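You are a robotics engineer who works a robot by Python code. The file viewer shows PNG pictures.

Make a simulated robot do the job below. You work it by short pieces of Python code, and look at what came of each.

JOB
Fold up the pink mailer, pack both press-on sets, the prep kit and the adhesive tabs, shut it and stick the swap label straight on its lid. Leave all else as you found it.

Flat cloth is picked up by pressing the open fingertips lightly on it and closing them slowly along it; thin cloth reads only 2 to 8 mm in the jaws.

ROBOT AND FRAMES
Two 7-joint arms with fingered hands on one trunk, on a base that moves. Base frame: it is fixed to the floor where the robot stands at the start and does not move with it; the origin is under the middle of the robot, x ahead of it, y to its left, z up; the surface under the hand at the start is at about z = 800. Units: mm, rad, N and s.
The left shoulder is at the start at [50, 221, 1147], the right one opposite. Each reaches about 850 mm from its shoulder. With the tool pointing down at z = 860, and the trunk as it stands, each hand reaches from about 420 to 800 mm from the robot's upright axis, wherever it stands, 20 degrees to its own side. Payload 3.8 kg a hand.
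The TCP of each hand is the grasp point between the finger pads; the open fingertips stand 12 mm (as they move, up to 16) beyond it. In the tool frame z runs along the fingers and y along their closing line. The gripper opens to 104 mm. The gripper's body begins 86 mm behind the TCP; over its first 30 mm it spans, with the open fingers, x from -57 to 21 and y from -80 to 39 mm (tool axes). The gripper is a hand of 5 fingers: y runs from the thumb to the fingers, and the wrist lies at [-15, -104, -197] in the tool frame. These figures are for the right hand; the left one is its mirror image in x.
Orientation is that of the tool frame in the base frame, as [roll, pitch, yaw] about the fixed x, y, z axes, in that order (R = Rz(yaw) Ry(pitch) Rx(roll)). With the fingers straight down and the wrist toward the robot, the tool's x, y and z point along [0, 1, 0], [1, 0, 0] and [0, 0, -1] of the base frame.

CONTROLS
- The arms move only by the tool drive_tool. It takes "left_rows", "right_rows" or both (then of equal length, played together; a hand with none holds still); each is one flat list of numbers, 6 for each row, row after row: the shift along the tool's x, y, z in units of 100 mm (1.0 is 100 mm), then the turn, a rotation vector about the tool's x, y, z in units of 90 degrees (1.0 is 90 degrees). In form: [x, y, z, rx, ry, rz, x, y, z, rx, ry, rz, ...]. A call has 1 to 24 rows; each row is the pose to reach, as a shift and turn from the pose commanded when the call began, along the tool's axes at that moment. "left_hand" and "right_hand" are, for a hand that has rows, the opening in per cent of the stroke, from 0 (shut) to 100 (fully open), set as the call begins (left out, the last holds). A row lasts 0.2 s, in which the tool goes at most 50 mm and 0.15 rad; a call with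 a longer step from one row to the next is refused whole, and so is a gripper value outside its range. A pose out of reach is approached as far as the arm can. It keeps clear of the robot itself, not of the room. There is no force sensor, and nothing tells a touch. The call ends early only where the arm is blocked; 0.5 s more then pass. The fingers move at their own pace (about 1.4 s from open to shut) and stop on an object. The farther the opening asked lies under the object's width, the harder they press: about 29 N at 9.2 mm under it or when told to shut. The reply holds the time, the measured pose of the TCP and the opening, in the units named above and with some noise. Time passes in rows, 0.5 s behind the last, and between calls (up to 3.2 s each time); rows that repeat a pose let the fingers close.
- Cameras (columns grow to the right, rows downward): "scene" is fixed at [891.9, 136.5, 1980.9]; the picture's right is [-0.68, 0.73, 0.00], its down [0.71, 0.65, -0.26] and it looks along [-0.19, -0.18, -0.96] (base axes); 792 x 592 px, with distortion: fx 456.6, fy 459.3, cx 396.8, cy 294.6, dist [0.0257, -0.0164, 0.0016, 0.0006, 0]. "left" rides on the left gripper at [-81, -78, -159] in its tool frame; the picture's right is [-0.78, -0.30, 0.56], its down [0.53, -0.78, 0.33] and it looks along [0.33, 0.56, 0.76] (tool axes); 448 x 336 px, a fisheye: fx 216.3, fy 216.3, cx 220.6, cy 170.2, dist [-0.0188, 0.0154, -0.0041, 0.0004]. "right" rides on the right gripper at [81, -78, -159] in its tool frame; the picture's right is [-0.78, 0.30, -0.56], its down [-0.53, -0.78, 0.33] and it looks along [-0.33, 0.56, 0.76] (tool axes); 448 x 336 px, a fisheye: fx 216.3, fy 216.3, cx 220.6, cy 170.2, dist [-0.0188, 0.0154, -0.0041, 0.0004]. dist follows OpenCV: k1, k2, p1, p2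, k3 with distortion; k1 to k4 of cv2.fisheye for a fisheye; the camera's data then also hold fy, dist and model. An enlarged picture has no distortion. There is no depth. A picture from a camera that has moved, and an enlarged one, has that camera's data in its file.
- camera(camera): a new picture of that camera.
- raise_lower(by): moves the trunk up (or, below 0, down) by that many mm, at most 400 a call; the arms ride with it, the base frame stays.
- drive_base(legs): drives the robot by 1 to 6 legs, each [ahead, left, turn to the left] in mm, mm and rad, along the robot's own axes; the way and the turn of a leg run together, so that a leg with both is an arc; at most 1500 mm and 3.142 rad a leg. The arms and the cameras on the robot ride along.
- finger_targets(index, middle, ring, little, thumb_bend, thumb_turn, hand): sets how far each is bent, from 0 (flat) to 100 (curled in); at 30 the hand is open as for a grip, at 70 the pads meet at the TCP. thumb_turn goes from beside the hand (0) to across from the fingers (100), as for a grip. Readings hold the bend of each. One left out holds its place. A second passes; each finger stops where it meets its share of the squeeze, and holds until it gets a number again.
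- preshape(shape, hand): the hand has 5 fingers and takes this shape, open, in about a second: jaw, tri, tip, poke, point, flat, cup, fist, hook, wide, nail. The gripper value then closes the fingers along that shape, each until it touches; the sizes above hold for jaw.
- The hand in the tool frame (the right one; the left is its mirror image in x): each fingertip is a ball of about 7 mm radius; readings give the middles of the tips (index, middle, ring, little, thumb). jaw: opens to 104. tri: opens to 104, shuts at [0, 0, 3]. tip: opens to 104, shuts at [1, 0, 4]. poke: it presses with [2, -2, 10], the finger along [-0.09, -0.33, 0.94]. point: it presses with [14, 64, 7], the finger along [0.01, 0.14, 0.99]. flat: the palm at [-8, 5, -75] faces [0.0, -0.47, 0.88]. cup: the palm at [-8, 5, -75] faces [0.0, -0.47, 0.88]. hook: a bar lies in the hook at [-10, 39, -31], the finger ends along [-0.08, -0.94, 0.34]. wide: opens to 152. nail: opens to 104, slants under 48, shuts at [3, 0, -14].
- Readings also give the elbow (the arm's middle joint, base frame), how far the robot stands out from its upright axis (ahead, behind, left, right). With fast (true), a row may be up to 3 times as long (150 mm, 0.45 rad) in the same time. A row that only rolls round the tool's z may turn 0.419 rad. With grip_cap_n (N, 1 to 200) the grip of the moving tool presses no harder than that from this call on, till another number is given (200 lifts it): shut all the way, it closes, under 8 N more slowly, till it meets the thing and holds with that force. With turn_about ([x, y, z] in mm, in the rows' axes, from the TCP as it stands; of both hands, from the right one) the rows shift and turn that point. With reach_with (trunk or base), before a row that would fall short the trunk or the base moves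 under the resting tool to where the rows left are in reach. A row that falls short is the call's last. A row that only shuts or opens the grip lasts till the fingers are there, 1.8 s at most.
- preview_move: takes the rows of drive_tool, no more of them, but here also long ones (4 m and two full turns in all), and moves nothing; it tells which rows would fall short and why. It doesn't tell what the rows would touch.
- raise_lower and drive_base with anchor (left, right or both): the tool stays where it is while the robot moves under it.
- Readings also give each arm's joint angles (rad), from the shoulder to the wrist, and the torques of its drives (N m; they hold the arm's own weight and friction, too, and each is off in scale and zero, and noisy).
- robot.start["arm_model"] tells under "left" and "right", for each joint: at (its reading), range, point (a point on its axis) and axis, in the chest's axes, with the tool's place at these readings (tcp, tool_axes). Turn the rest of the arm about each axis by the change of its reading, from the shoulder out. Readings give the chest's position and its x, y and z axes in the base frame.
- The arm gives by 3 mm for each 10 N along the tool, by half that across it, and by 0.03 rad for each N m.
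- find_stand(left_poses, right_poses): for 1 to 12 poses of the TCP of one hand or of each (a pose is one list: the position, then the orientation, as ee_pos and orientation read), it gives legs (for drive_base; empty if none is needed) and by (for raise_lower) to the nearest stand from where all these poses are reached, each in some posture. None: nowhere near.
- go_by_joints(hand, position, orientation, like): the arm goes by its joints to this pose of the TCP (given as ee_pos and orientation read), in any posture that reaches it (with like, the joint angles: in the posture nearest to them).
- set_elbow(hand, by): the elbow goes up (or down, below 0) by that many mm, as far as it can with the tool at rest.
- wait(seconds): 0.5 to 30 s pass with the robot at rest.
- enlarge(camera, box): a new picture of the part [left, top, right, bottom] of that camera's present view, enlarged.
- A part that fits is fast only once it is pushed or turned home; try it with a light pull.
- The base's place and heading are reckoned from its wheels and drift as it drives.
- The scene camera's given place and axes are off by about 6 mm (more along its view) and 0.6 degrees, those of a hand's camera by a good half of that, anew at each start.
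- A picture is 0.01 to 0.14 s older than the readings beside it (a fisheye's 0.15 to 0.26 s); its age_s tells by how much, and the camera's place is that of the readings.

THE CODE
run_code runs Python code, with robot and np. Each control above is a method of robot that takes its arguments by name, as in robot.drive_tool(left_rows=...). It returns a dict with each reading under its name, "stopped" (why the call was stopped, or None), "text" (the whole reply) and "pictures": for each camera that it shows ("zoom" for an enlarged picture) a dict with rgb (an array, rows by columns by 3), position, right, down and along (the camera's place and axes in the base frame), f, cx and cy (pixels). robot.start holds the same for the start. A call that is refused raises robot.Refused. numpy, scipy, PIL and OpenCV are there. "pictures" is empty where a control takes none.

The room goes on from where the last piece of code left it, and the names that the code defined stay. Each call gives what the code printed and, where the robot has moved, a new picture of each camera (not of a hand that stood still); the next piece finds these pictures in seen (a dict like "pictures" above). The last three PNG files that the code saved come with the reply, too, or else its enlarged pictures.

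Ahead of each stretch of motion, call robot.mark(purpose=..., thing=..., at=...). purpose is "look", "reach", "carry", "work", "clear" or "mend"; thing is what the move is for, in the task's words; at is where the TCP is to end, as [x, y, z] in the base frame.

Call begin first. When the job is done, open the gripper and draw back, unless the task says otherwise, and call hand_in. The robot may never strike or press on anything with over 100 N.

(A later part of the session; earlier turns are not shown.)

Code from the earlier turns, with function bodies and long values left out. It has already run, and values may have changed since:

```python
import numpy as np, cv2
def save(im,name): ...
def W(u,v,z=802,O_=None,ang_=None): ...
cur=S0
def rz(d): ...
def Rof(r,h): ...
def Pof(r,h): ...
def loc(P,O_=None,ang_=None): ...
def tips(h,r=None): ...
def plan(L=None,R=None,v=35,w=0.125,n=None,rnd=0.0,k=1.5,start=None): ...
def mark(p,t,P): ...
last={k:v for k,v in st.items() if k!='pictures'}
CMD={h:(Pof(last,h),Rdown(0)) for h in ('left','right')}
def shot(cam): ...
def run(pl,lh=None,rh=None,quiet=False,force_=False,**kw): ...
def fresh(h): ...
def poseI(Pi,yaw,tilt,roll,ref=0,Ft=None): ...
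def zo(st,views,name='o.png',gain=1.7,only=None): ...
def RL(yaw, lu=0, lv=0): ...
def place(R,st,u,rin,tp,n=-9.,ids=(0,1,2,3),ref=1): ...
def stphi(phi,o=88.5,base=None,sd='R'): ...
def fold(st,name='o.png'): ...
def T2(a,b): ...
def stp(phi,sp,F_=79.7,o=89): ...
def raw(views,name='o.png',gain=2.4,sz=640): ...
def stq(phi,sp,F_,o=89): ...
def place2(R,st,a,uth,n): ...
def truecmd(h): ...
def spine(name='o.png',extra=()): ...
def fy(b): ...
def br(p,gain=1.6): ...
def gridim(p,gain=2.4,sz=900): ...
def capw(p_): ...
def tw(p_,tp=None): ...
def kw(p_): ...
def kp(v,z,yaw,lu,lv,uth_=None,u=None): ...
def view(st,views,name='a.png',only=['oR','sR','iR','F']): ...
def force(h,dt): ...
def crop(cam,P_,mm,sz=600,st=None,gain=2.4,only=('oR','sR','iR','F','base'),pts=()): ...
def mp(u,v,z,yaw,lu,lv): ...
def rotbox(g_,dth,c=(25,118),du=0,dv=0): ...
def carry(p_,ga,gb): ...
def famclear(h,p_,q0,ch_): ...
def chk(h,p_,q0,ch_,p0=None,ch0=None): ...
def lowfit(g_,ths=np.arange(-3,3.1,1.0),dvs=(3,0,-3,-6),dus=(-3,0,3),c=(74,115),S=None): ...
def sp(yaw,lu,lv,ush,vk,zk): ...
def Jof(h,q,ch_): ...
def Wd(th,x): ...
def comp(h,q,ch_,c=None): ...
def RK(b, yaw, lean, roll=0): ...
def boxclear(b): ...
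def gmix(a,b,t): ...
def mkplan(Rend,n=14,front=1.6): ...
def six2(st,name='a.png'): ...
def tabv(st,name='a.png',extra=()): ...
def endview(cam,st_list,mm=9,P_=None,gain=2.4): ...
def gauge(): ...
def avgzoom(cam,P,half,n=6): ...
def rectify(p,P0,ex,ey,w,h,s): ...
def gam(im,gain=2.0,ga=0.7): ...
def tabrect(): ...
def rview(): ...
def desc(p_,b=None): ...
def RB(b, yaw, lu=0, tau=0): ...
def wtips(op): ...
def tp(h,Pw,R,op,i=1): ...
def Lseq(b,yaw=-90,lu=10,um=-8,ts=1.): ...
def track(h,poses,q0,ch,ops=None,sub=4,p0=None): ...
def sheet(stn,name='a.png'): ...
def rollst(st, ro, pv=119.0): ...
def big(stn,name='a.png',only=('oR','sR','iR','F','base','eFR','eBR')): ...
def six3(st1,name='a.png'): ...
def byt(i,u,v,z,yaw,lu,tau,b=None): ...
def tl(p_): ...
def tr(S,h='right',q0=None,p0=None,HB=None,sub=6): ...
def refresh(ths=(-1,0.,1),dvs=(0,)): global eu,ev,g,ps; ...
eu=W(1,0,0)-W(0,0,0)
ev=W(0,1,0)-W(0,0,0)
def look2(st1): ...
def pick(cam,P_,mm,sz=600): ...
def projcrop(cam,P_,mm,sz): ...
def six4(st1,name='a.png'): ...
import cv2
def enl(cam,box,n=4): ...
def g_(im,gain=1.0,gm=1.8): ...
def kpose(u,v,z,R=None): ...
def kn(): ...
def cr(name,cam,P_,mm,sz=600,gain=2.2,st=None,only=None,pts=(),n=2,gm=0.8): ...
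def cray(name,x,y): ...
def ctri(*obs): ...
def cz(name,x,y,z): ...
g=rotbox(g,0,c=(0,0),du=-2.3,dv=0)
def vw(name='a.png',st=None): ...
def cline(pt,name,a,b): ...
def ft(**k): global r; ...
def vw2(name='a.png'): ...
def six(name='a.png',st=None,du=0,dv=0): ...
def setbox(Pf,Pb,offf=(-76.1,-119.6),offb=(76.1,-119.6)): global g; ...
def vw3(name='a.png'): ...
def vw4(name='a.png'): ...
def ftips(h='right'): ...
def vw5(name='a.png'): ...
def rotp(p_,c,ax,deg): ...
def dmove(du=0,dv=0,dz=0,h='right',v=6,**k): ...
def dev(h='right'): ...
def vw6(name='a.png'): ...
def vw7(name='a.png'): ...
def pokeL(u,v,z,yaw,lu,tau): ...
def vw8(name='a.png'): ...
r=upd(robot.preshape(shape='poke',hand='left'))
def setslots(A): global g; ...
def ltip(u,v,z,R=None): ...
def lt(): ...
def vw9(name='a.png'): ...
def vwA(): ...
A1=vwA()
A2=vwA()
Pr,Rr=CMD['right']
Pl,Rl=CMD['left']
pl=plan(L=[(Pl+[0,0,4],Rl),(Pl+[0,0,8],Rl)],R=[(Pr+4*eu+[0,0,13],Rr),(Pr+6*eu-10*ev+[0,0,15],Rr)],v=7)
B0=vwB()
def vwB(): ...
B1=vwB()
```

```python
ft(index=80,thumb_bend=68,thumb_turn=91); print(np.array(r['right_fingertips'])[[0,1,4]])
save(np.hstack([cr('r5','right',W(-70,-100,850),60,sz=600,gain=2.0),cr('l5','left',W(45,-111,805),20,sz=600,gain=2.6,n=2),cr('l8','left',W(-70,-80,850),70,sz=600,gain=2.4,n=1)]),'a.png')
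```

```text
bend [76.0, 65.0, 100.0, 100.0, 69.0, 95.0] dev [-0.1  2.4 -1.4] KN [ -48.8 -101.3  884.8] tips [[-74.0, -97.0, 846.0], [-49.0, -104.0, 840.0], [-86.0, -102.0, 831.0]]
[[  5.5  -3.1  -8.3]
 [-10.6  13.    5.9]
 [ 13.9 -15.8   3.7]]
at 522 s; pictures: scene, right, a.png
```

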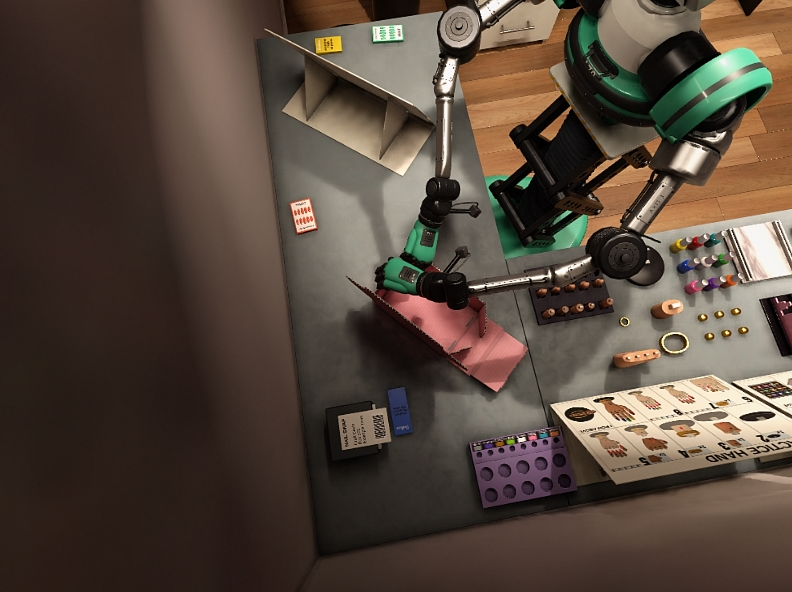

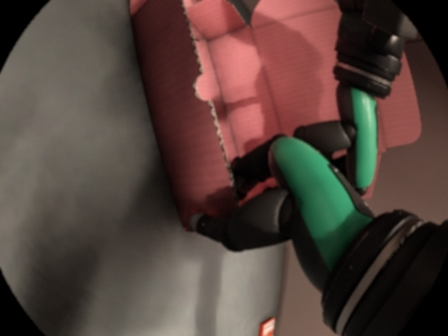

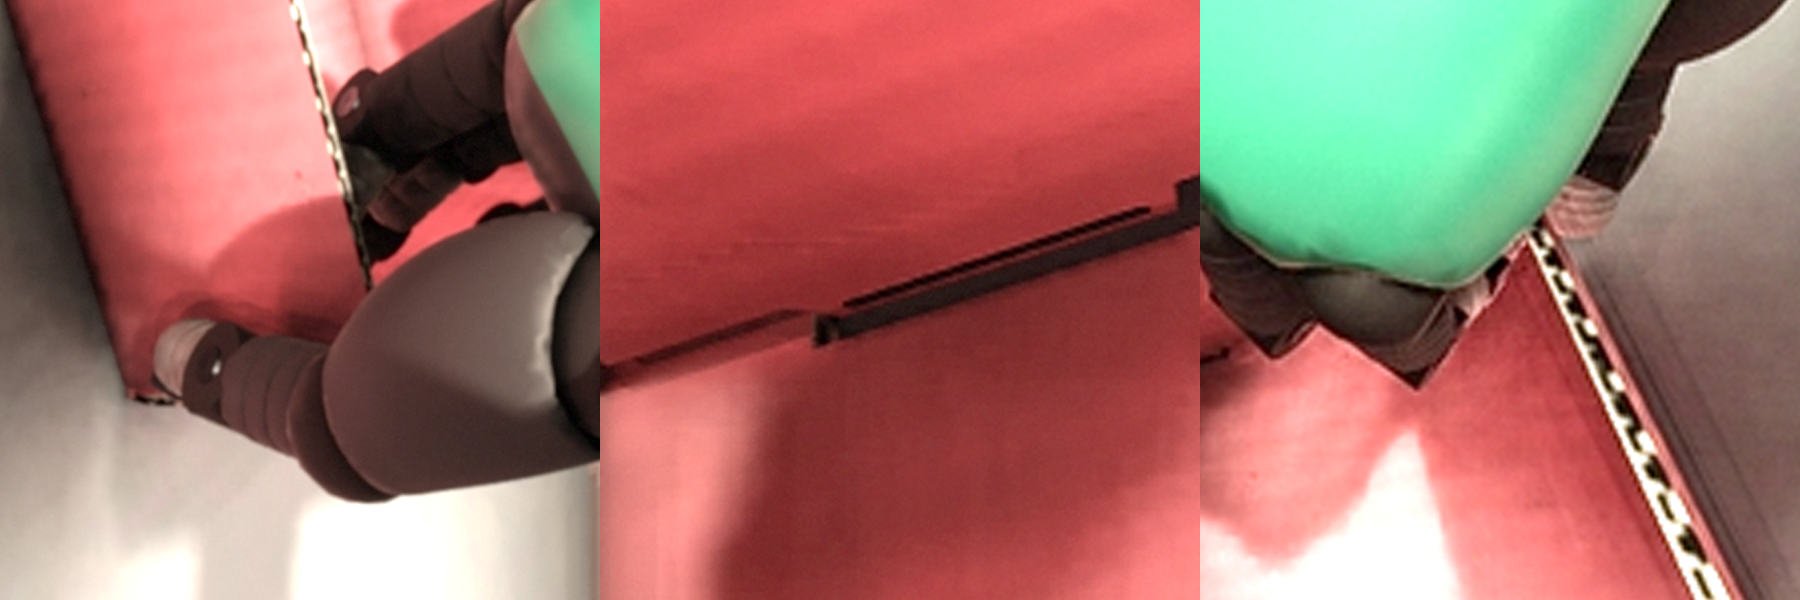

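```python
Pl,Rl=CMD['left']
run(plan(L=[(Pl+[0,0,7],Rl),(Pl+1.5*ev+[0,0,10],Rl)],v=6),quiet=True); print('L',lt(),dev('left'),'R',dev(),loc(tips('right'))[1].round(1))
B1=vwB(); save(B1,'a.png')
print(loc(np.array(cur['left']['position'])).round())
```

```text
L [  16. -110.  886.] [ 1.9 -0.  -0.5] R [ 1.1 -0.7  0. ] [ -48.5 -107.9  842.3]
[-100.   -2. 1000.]
at 524 s; pictures: scene, left, a.png
```

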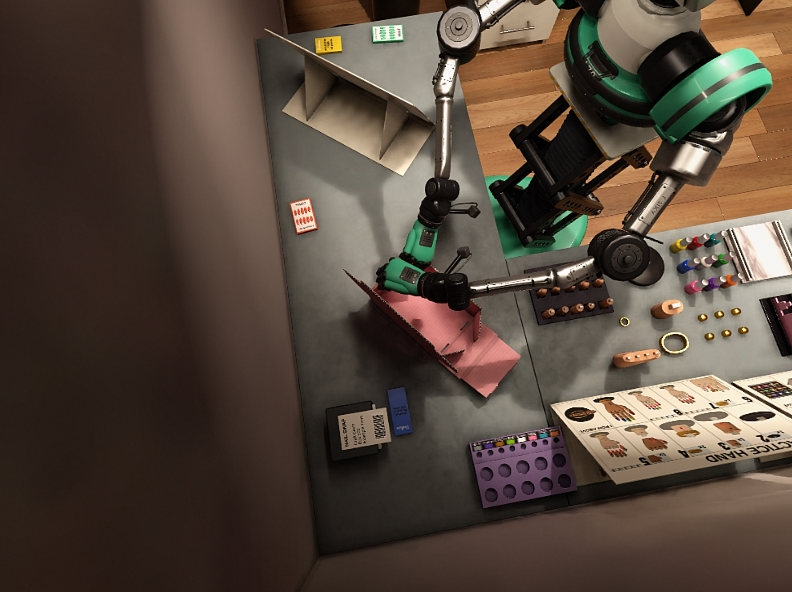

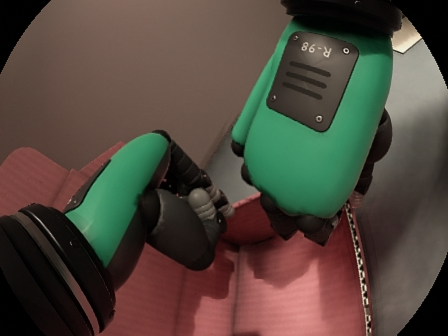

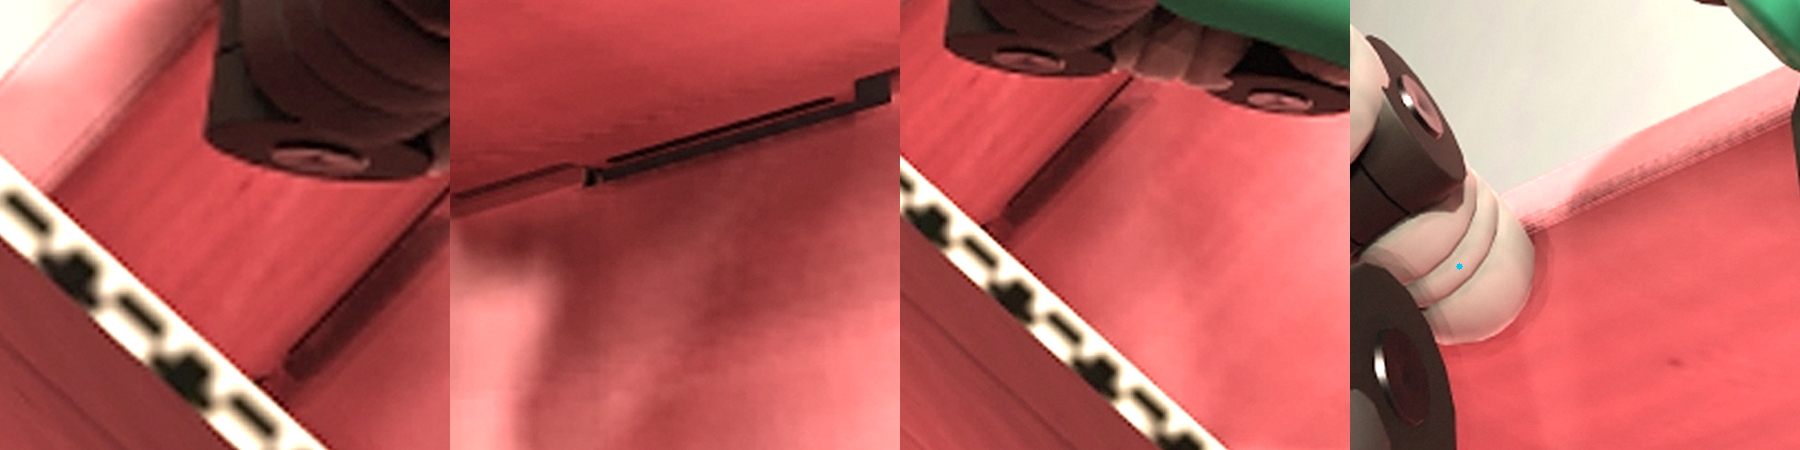

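```python
ims=[cr('s3','scene',W(15,106,804),70,gain=1.5),cr('s5','scene',W(50,-122,878),22,gain=2.4,n=4),cr('l7','left',W(8,-118,880),25,gain=2.4,n=2,pts=[tips('left')[0]])]
save(np.hstack(ims),'a.png')
```

```text
at 524 s; pictures: a.png
```

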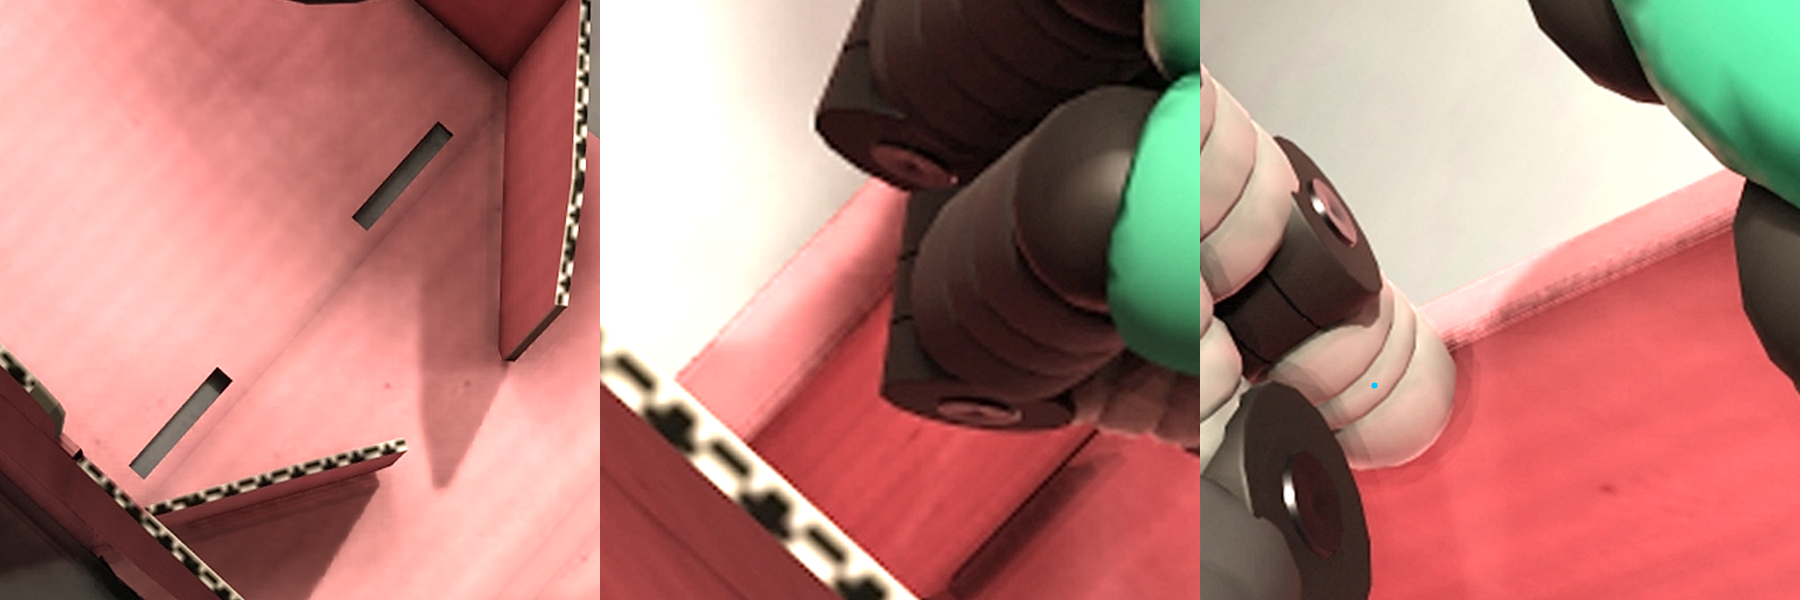

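```python
setslots([cz('s3',445,129,804),cz('s3',360,223,804),cz('s3',225,374,804),cz('s3',137,472,804)])
print('spine outer',loc(cz('s5',80,378,877)).round(1),loc(cz('s5',270,185,877)).round(1))
print('spine inner',loc(cz('s5',140,435,879.3)).round(1),loc(cz('s5',285,288,879.3)).round(1))
print('left cam inner',loc(cz('l7',255,340,879.3)).round(1),loc(cz('l7',530,218,879.3)).round(1))
for z in (877,878,879,880): print(z,loc(cz('s5',140,435,z)).round(1)[1],loc(cz('l7',255,340,z)).round(1)[1])
print('tip',lt(),loc(CMD['left'][0]+CMD['left'][1]@[-1.7,-0.5,2.8]).round(1)); print('R',loc(tips('right'))[[0,1,4]].round().tolist(),'KN',kn())
```

```text
dth -3.98 centre moved [ 8.1 -7.3]
spine outer [  64.9 -119.5  877. ] [  44.7 -119.4  877. ]
spine inner [  65.5 -112.8  879.3] [  50.1 -112.7  879.3]
left cam inner [  13.1 -109.   879.3] [ -15.4 -109.5  879.3]
877 -113.3 -111.0
878 -113.1 -110.2
879 -112.9 -109.3
880 -112.6 -108.4
tip [  15. -102.  886.] [  14.3 -104.2  887.3]
R [[-75.0, -98.0, 848.0], [-49.0, -104.0, 842.0], [-86.0, -103.0, 833.0]] KN [ -48.7 -100.7  886.2]
at 524 s; pictures: none, as the robot has not moved
```

```python
PK=np.array([-1.7,-0.5,2.8])
run(plan(L=[ltip(14.3,-111.7,887.5),ltip(14.3,-111.7,875.5)],v=6),quiet=True); print('L',lt(),dev('left'),'R',dev())
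ft(index=58,thumb_bend=48)
B0=vwB(); save(B0,'a.png'); print('L',lt(),dev('left'))
```

```text
L [  15.1 -112.1  883. ] [ 1.1 -0.3  7.4] R [ 0.9 -0.1 -1.5]
bend [59.0, 65.0, 100.0, 100.0, 49.0, 90.0] dev [0.7 0.7 0.1] KN [-49.3 -99.5 886.4] tips [[-53.0, -78.0, 839.0], [-49.0, -102.0, 843.0], [-110.0, -116.0, 831.0]]
L [  13.8 -114.9  883.5] [-0.4 -1.3  7.5]
at 527 s; pictures: scene, right, left, a.png
```

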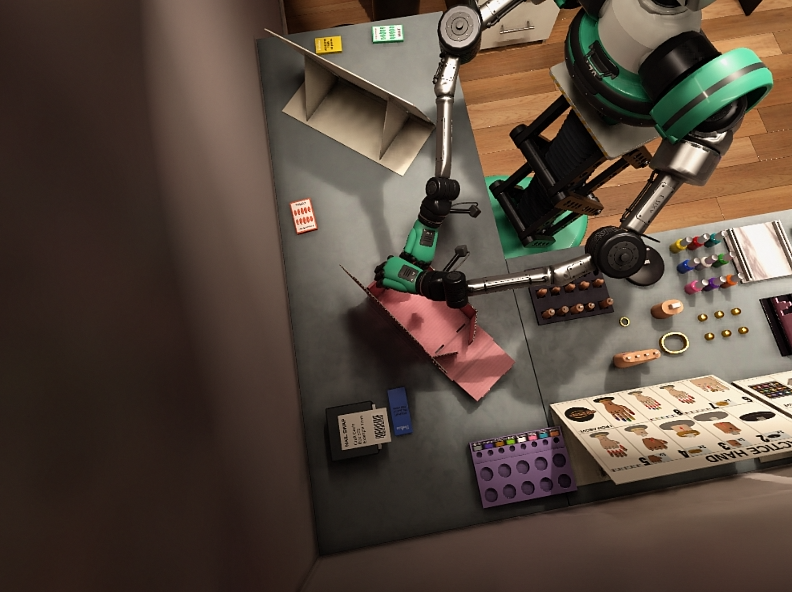

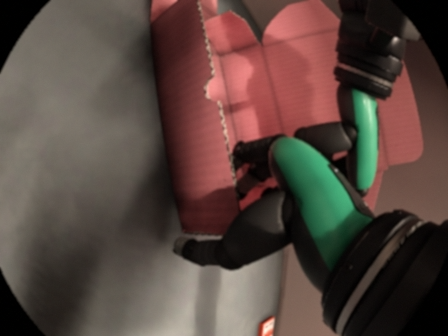

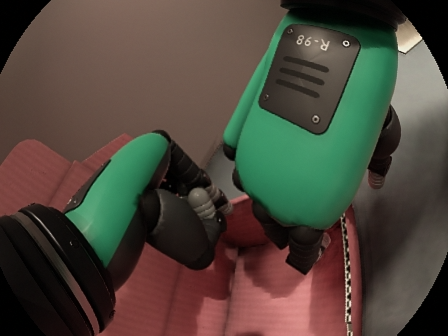

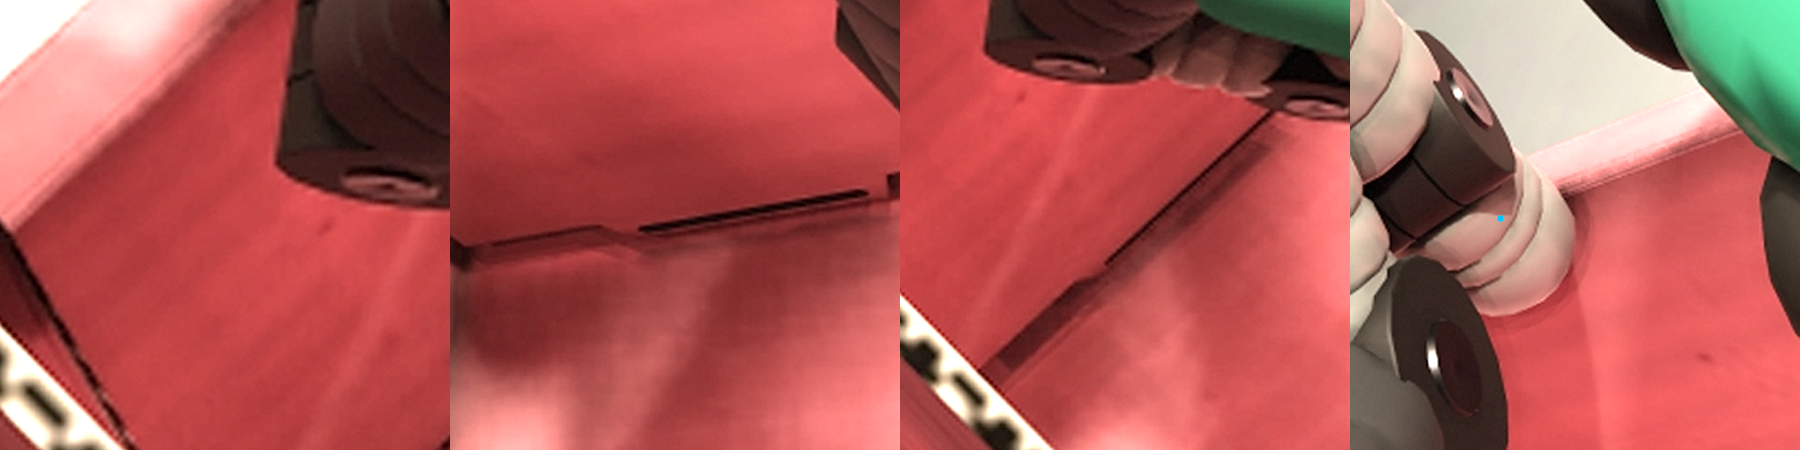

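```python
ims=[cr('s3','scene',W(18,106,804),70,gain=1.5),cr('s5','scene',W(50,-118,860),30,gain=2.4,n=4),cr('l7','left',W(10,-114,880),22,gain=2.4,n=2,pts=[tips('left')[0]])]
save(np.hstack(ims),'a.png')
```

```text
at 527 s; pictures: a.png
```

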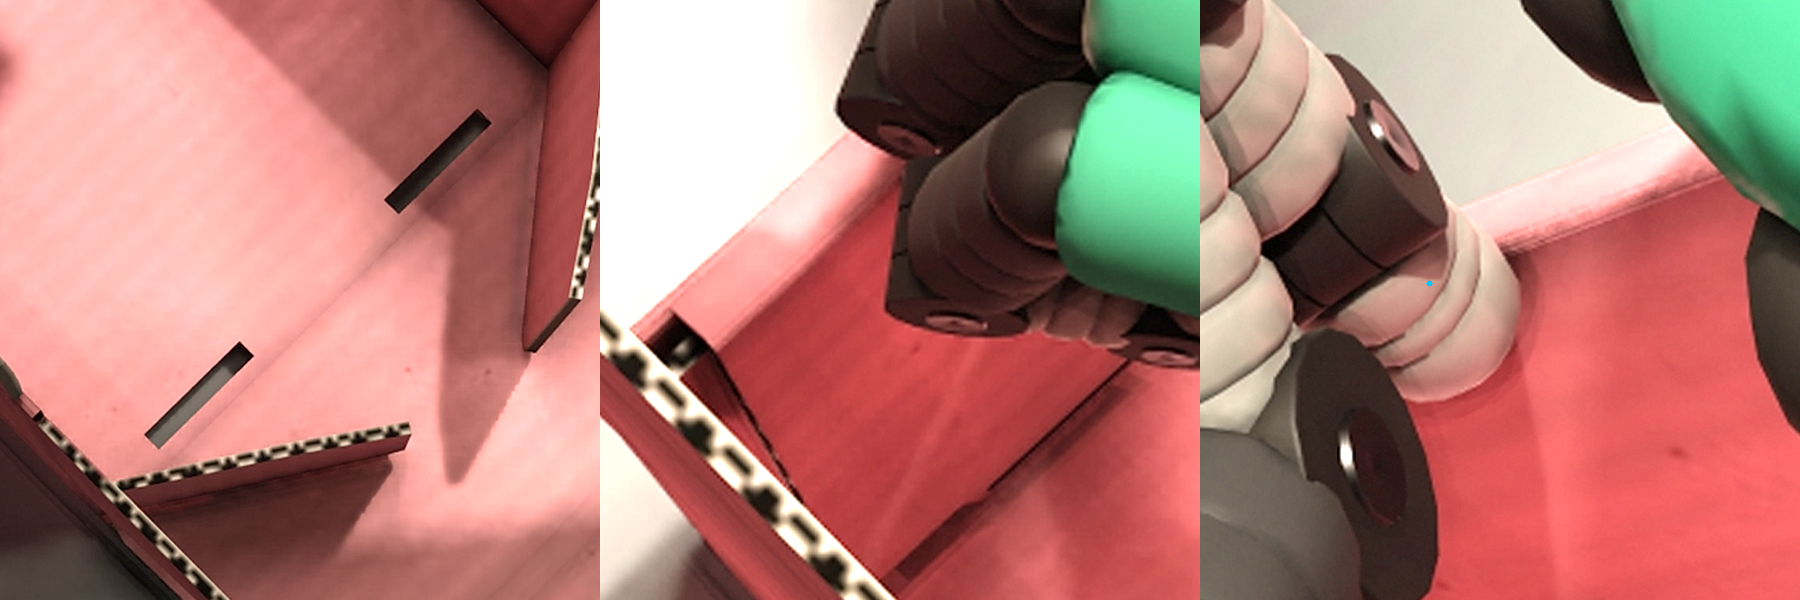

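```python
setslots([cz('s3',484,116,804),cz('s3',392,206,804),cz('s3',247,349,804),cz('s3',152,442,804)])
print('spine outer',loc(cz('s5',75,287,877)).round(1),loc(cz('s5',235,135,877)).round(1))
print('spine inner',loc(cz('s5',108,338,880)).round(1),loc(cz('s5',295,168,880)).round(1))
print('tab',loc(cz('s5',392,490,806.5)).round(1),loc(cz('s5',520,368,806.5)).round(1))
print('left cam inner',loc(cz('l7',310,245,878)).round(1),loc(cz('l7',515,165,878)).round(1))
print('tip',lt(),loc(Pof(last,'left')+Rof(last,'left')@PK).round(1)); print('R',loc(tips('right'))[[0,1,4]].round().tolist(),'KN',kn(),dev())
```

```text
dth -3.43 centre moved [ 4.3 -5.9]
spine outer [  70.3 -121.4  877. ] [  48.2 -121.8  877. ]
spine inner [  71.9 -114.5  880. ] [  46.8 -114.5  880. ]
tab [  50.6 -100.4  806.5] [  31.9 -100.7  806.5]
left cam inner [  14.2 -113.9  878. ] [  -5.6 -114.1  878. ]
tip [  16.  -108.2  883.5] [  16.  -106.3  883. ]
R [[-53.0, -75.0, 839.0], [-47.0, -99.0, 843.0], [-107.0, -116.0, 831.0]] KN [-48.  -96.6 886.4] [0.6 0.8 0.1]
at 527 s; pictures: none, as the robot has not moved
```

```python
print(last['left_joint torques'],last['right_joint torques'],last['left_joint angles'])
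P,R=truecmd('left')
q=robot.preview_move(left_rows=[0,0,0.05,0,0,0]); print(q['text'][:400])
ims=[cr('s8','scene',W(-20,-70,930),130,sz=900,gain=1.8),cv2.resize(gam(shot('right')['rgb'],1.8,0.8),(1200,900),interpolation=cv2.INTER_CUBIC)[:,300:1200]]
save(np.hstack(ims),'a.png')
save(cr('l9','left',W(10,-100,900),75,sz=900,gain=2.0,n=1),'b.png')
```

```text
[6.58, 2.79, 3.23, 1.16, -0.76, -0.19, -0.33] [15.88, -1.47, 5.78, 0.54, -0.38, -0.28, 0.08] [0.967, 0.55, -1.016, 1.004, 1.845, -0.618, -1.14]
left 25 res 0.9 dP [-0.   0.3 -0. ] dR [-0.1  0.1 -0. ] meas-cmd [-0.3 -1.7  7.5]
every row is in reach
left fingertips at the last pose, as now bent (base frame): [[660.0, -115.0, 871.0], [660.0, -91.0, 917.0], [673.0, -81.0, 925.0], [683.0, -75.0, 932.0], [647.0, -98.0, 910.0]]
at 527 s; pictures: scene, a.png, b.png
```

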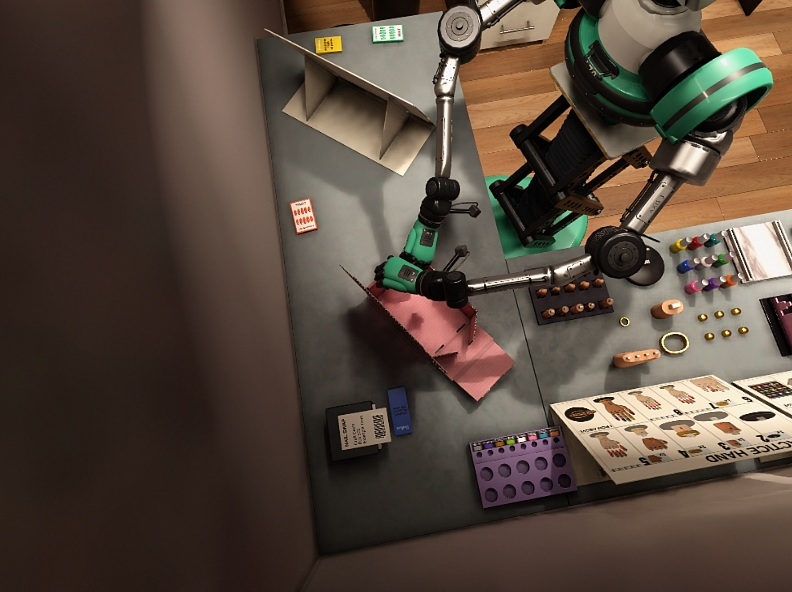

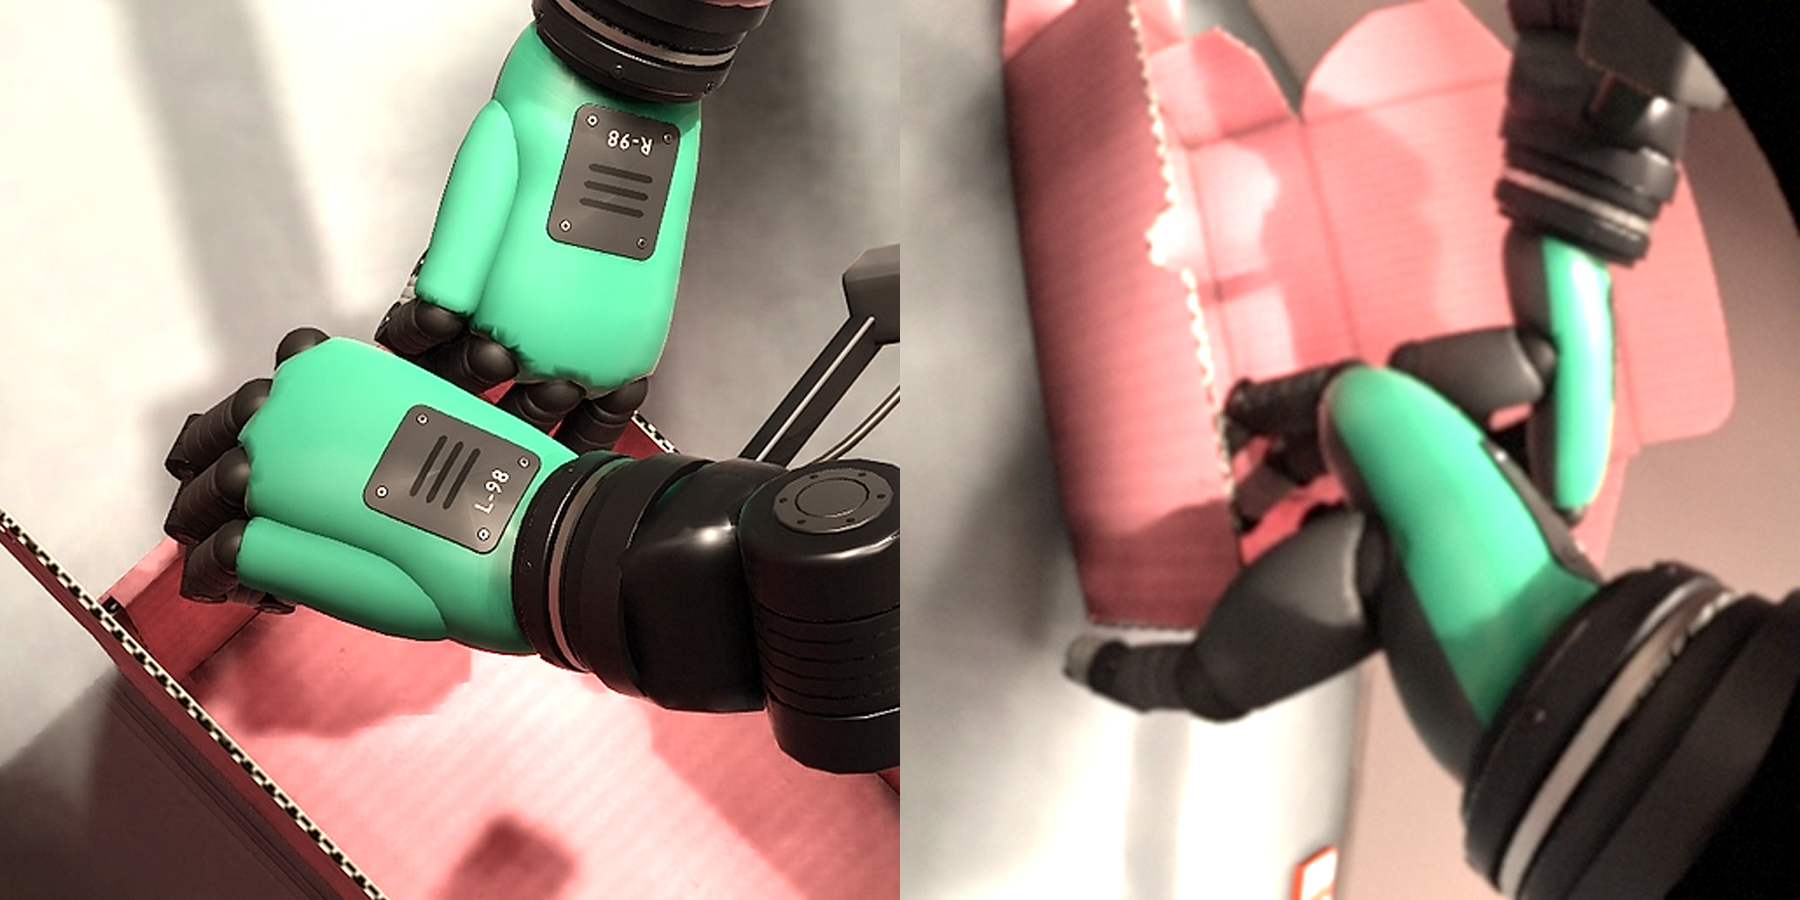

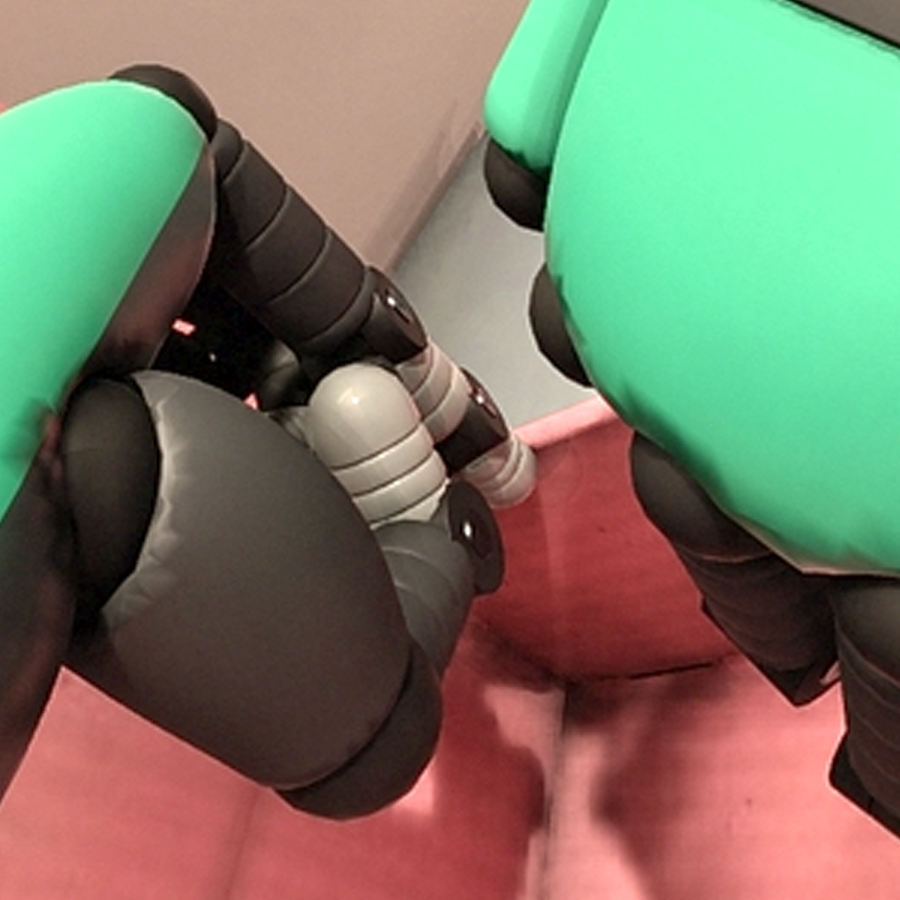

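```python
praw=robot.camera(camera='left'); print([k for k in praw.keys()][:40]); print(praw['text'][:500])
pc=np.array(praw['pictures']['left']['position']); print(loc(pc).round(1), loc(Pof(last,'left')+Rof(last,'left')@[-81,-78,-159]).round(1), loc(CMD['left'][0]+CMD['left'][1]@[-81,-78,-159]).round(1))
praw=robot.camera(camera='right'); pc=np.array(praw['pictures']['right']['position']); print(loc(pc).round(1), loc(Pof(last,'right')+Rof(last,'right')@[81,-78,-159]).round(1))
```

```text
['stopped', 'text', 'taken', 'pictures']
taken
[-115.   -10.8  994.2] [-115.   -12.   994.5] [-113.9  -11.2  988.3]
[-220.7  -58.4  953.3] [-220.4  -58.4  952.8]
at 527 s; pictures: none, as the robot has not moved
```

```python
dmove(dv=-7,v=3); print('L',lt(),dev('left'),'R',dev(),loc(tips('right'))[1].round(1))
B1=vwB(); save(B1,'a.png')
```

```text
L [  16.3 -106.7  882.3] [-0.5  1.7  6.8] R [-0.1 -0.6  0.6] [ -47.9 -107.6  843.5]
at 528 s; pictures: scene, right, a.png
```

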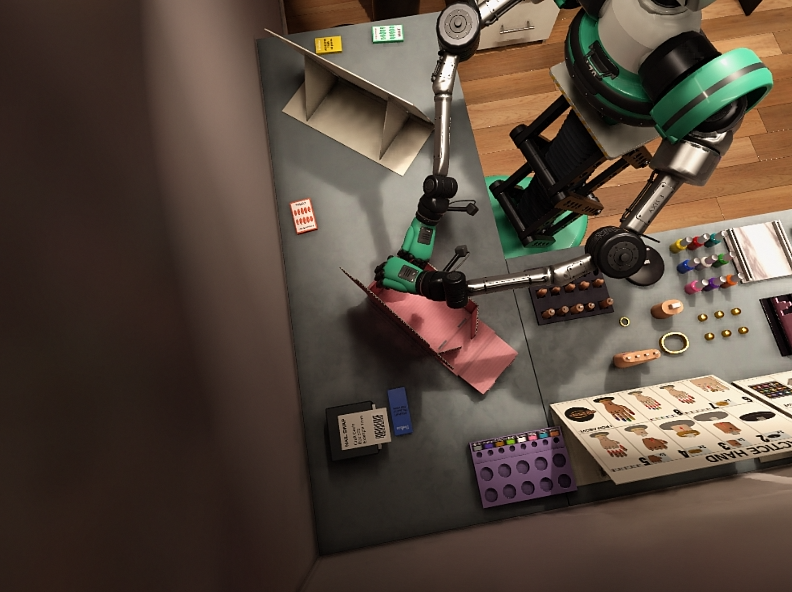

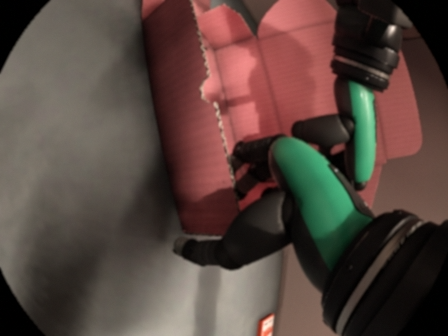

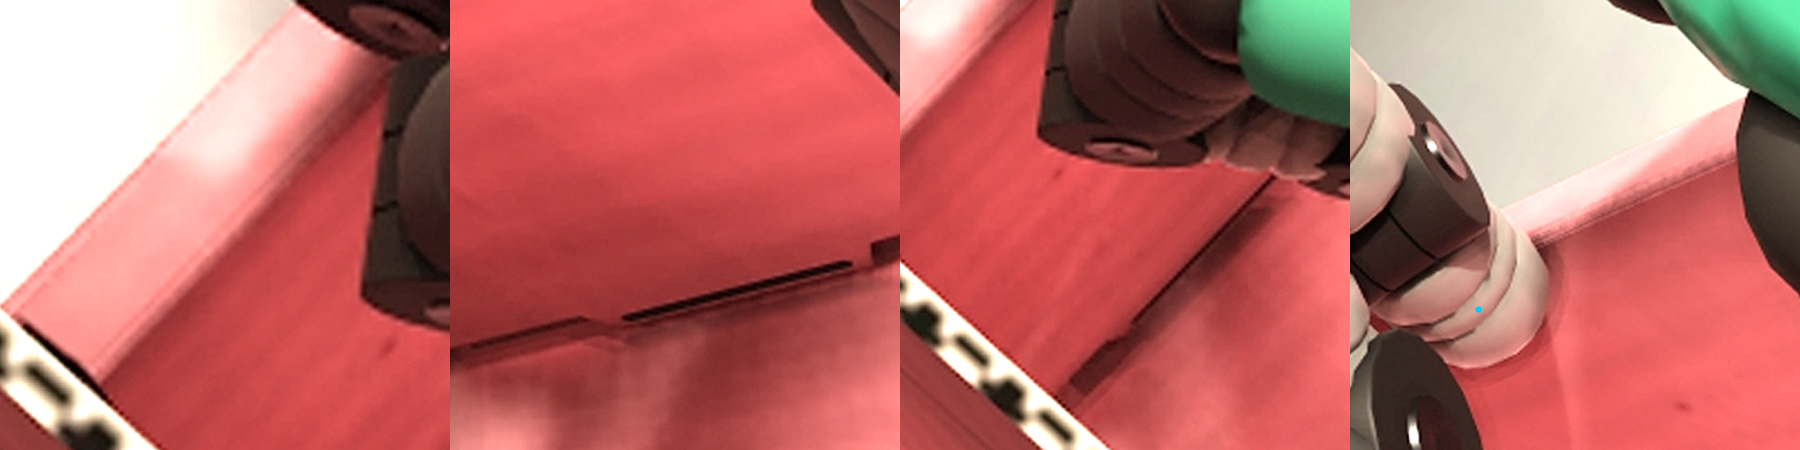

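```python
def findslots(du=0,dv=0,show=True):
    im=cr('s3','scene',W(du,112+dv,804),85,gain=1.5,n=3)
    hsv=im.astype(float); red=(hsv[...,0]-hsv[...,1])/(hsv[...,0]+5)
    m=(red<0.17).astype(np.uint8); m=cv2.morphologyEx(m,cv2.MORPH_OPEN,np.ones((3,3),np.uint8))
    n,lab,st,_=cv2.connectedComponentsWithStats(m); out=[]
    for i in range(1,n):
        if not 600<st[i,4]<3500: continue
        ys,xs=np.nonzero(lab==i); P=np.array([cz('s3',x,y,803.7)[:2] for x,y in zip(xs[::3],ys[::3])])
        c=P.mean(0); w,V=np.linalg.eigh(np.cov((P-c).T)); L=np.sqrt(12*w)
        if 24<L[1]<35 and 2.5<L[0]<6.5: out.append(c); im[lab==i]=(0,255,0)
    if show: save(im,'s.png')
    return out
def upbox(du=0,dv=0):
    o=findslots(du,dv)
    if len(o)!=2: print('slots found',len(o)); return False
    o=sorted(o,key=lambda c:loc(np.r_[c,0])[0]); print('sep %.1f'%np.linalg.norm(o[1]-o[0]))
    setslots([np.r_[o[0],0],np.r_[o[0],0],np.r_[o[1],0],np.r_[o[1],0]]); return True
upbox(-22,-2); print(g['x'],g['y'],g['th'])
print('tip',lt(),'R',loc(tips('right'))[[0,1,4]].round().tolist(),'KN',kn(),desc(CMD['right']))
```

```text
sep 79.6
dth 3.17 centre moved [-5.8 -4.5]
642.8244154586622 -10.012504289872936 -0.1380188834744947
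tip [  16.4 -103.3  882.3] R [[-52.0, -76.0, 840.0], [-48.0, -101.0, 843.0], [-109.0, -115.0, 831.0]] KN [-48.4 -97.8 886.9] ([-66.0, -99.0, 842.0], 'y', [0.76, 0.64, 0.06], 'z', [0.29, -0.26, -0.92])
at 528 s; pictures: s.png
```

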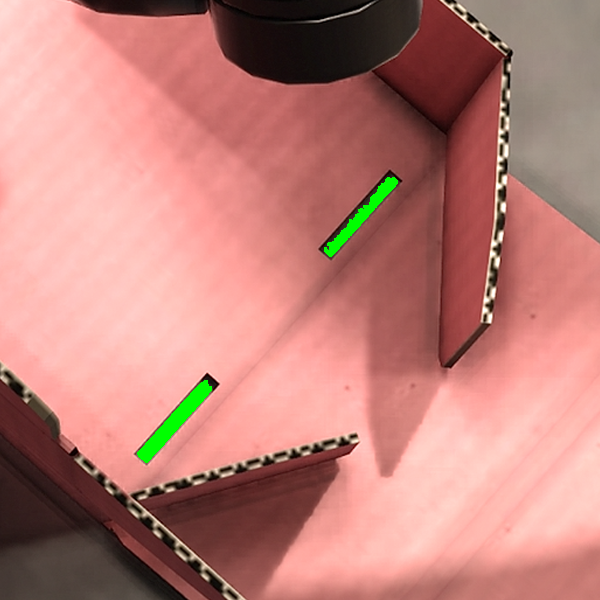

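```python
def tabv(name='a.png'):
    pts=[W(u,v,804.2) for u in (25,54) for v in (-110,-114.2)]
    ims=[cr('s6','scene',W(40,-108,805),24,sz=600,gain=2.6,n=5,pts=pts),cr('l5','left',W(45,-108,805),22,sz=600,gain=2.6,n=4,pts=pts),cr('l7','left',W(8,-112,880),20,sz=600,gain=2.4,n=2,pts=[tips('left')[0]])]
    save(np.hstack(ims),name)
tabv()
```

```text
at 528 s; pictures: a.png
```

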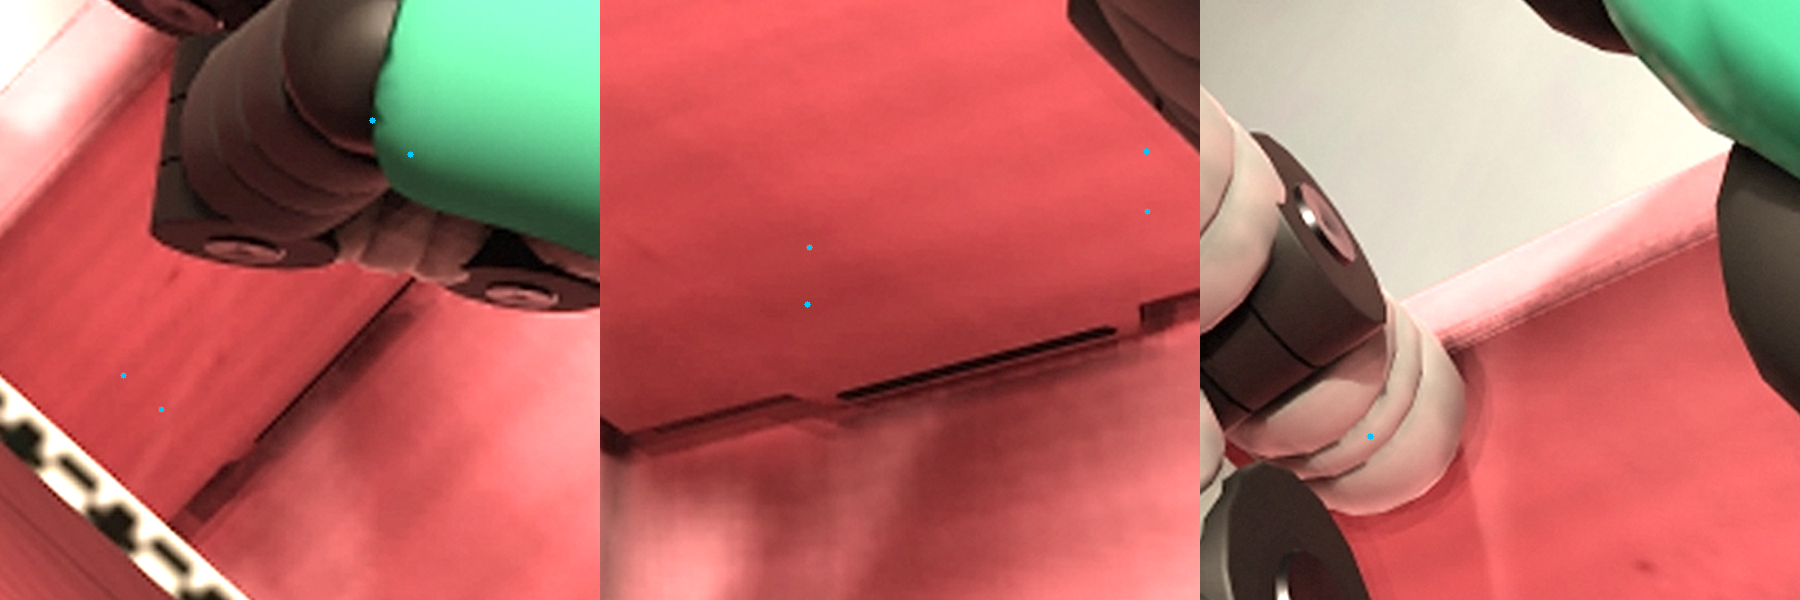

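```python
Pr,Rr=CMD['right']
for dy in (0,6,10,14):
    R=rz(dy)@Rr; Rl=rz(-g['th'])@R
    ex,ey,ez=Rl.T
    d=(22.7-6*ex[1]-1*ez[1])/ey[1]; yi=d/2+1; yt=yi-d
    v0=-104-(6*ex[1]+yi*ey[1]+4*ez[1]); u0=-64-(yt*ey[0]+3*ez[0])
    p_=(W(u0,v0,851),R)
    T=np.array([[6,yi,4],[-11,40,6],[0,yt,3]])
    print(dy,'yi %.1f yt %.1f'%(yi,yt),'TCP',round(u0),round(v0),loc(p_[0]+T@R.T).round().tolist(),'KN',kw(p_).round(),tr([p_]))
```

```text
0 yi 15.5 yt -13.5 TCP -55 -117 [[-45.0, -104.0, 846.0], [-16.0, -101.0, 852.0], [-64.0, -127.0, 847.0]] KN [ -37. -115.  895.] (['e0 m0.17 c29'], array([ 1.36,  0.11, -1.85,  1.09, -2.31,  0.52, -2.83]), array([ 206., -319., 1160.]))
6 yi 14.2 yt -12.2 TCP -57 -117 [[-49.0, -104.0, 846.0], [-20.0, -97.0, 852.0], [-64.0, -127.0, 848.0]] KN [ -39. -114.  895.] (['e0 m0.00 c25'], array([ 1.4 ,  0.12, -1.92,  1.09, -2.15,  0.43, -3.  ]), array([ 207., -324., 1170.]))
10 yi 13.6 yt -11.6 TCP -58 -117 [[-52.0, -104.0, 846.0], [-22.0, -94.0, 852.0], [-64.0, -127.0, 848.0]] KN [ -41. -112.  895.] (['e0 m0.00 c42'], array([ 1.55,  0.05, -2.19,  1.09, -1.91,  0.24, -3.  ]), array([ 219., -311., 1206.]))
14 yi 13.1 yt -11.1 TCP -59 -117 [[-54.0, -104.0, 846.0], [-25.0, -92.0, 852.0], [-64.0, -127.0, 848.0]] KN [ -42. -111.  895.] (['e0 m0.00 c66'], array([ 1.71, -0.11, -2.57,  1.07, -2.75, -0.03, -1.82]), array([ 232., -274., 1246.]))
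at 528 s; pictures: none, as the robot has not moved
```

```python
R=rz(2)@Rr; p_=(W(-55,-114,851),R)
mark('reach','pink mailer: right double wall',p_[0])
ft(middle=34,thumb_bend=42,thumb_turn=100); print('L',lt(),dev('left'))
run(plan(R=[p_],v=8),quiet=True); print('L',lt(),dev('left'),'R',dev(),loc(tips('right'))[[0,1,4]].round().tolist(),np.array(last['right_fingertips'])[[0,1,4]].tolist())
upbox(0,0); tabv()
```

```text
bend [59.0, 34.0, 100.0, 100.0, 43.0, 99.0] dev [-0.  -0.8  0.4] KN [-48.3 -98.1 886.7] tips [[-51.0, -80.0, 839.0], [-18.0, -74.0, 845.0], [-99.0, -129.0, 837.0]]
L [  17.5 -105.8  883.8] [-0.4  1.3  7. ]
L [  17.8 -106.8  883. ] [-0.1  0.3  6.2] R [-0.8 -0.3  0.7] [[-42.0, -97.0, 847.0], [-8.0, -87.0, 855.0], [-88.0, -144.0, 846.0]] [[6.2, 21.8, 4.3], [-10.8, 53.6, 4.8], [0.7, -44.3, 2.9]]
sep 79.6
dth 1.28 centre moved [-2.1 -1.6]
at 532 s; pictures: scene, right, s.png, a.png
```

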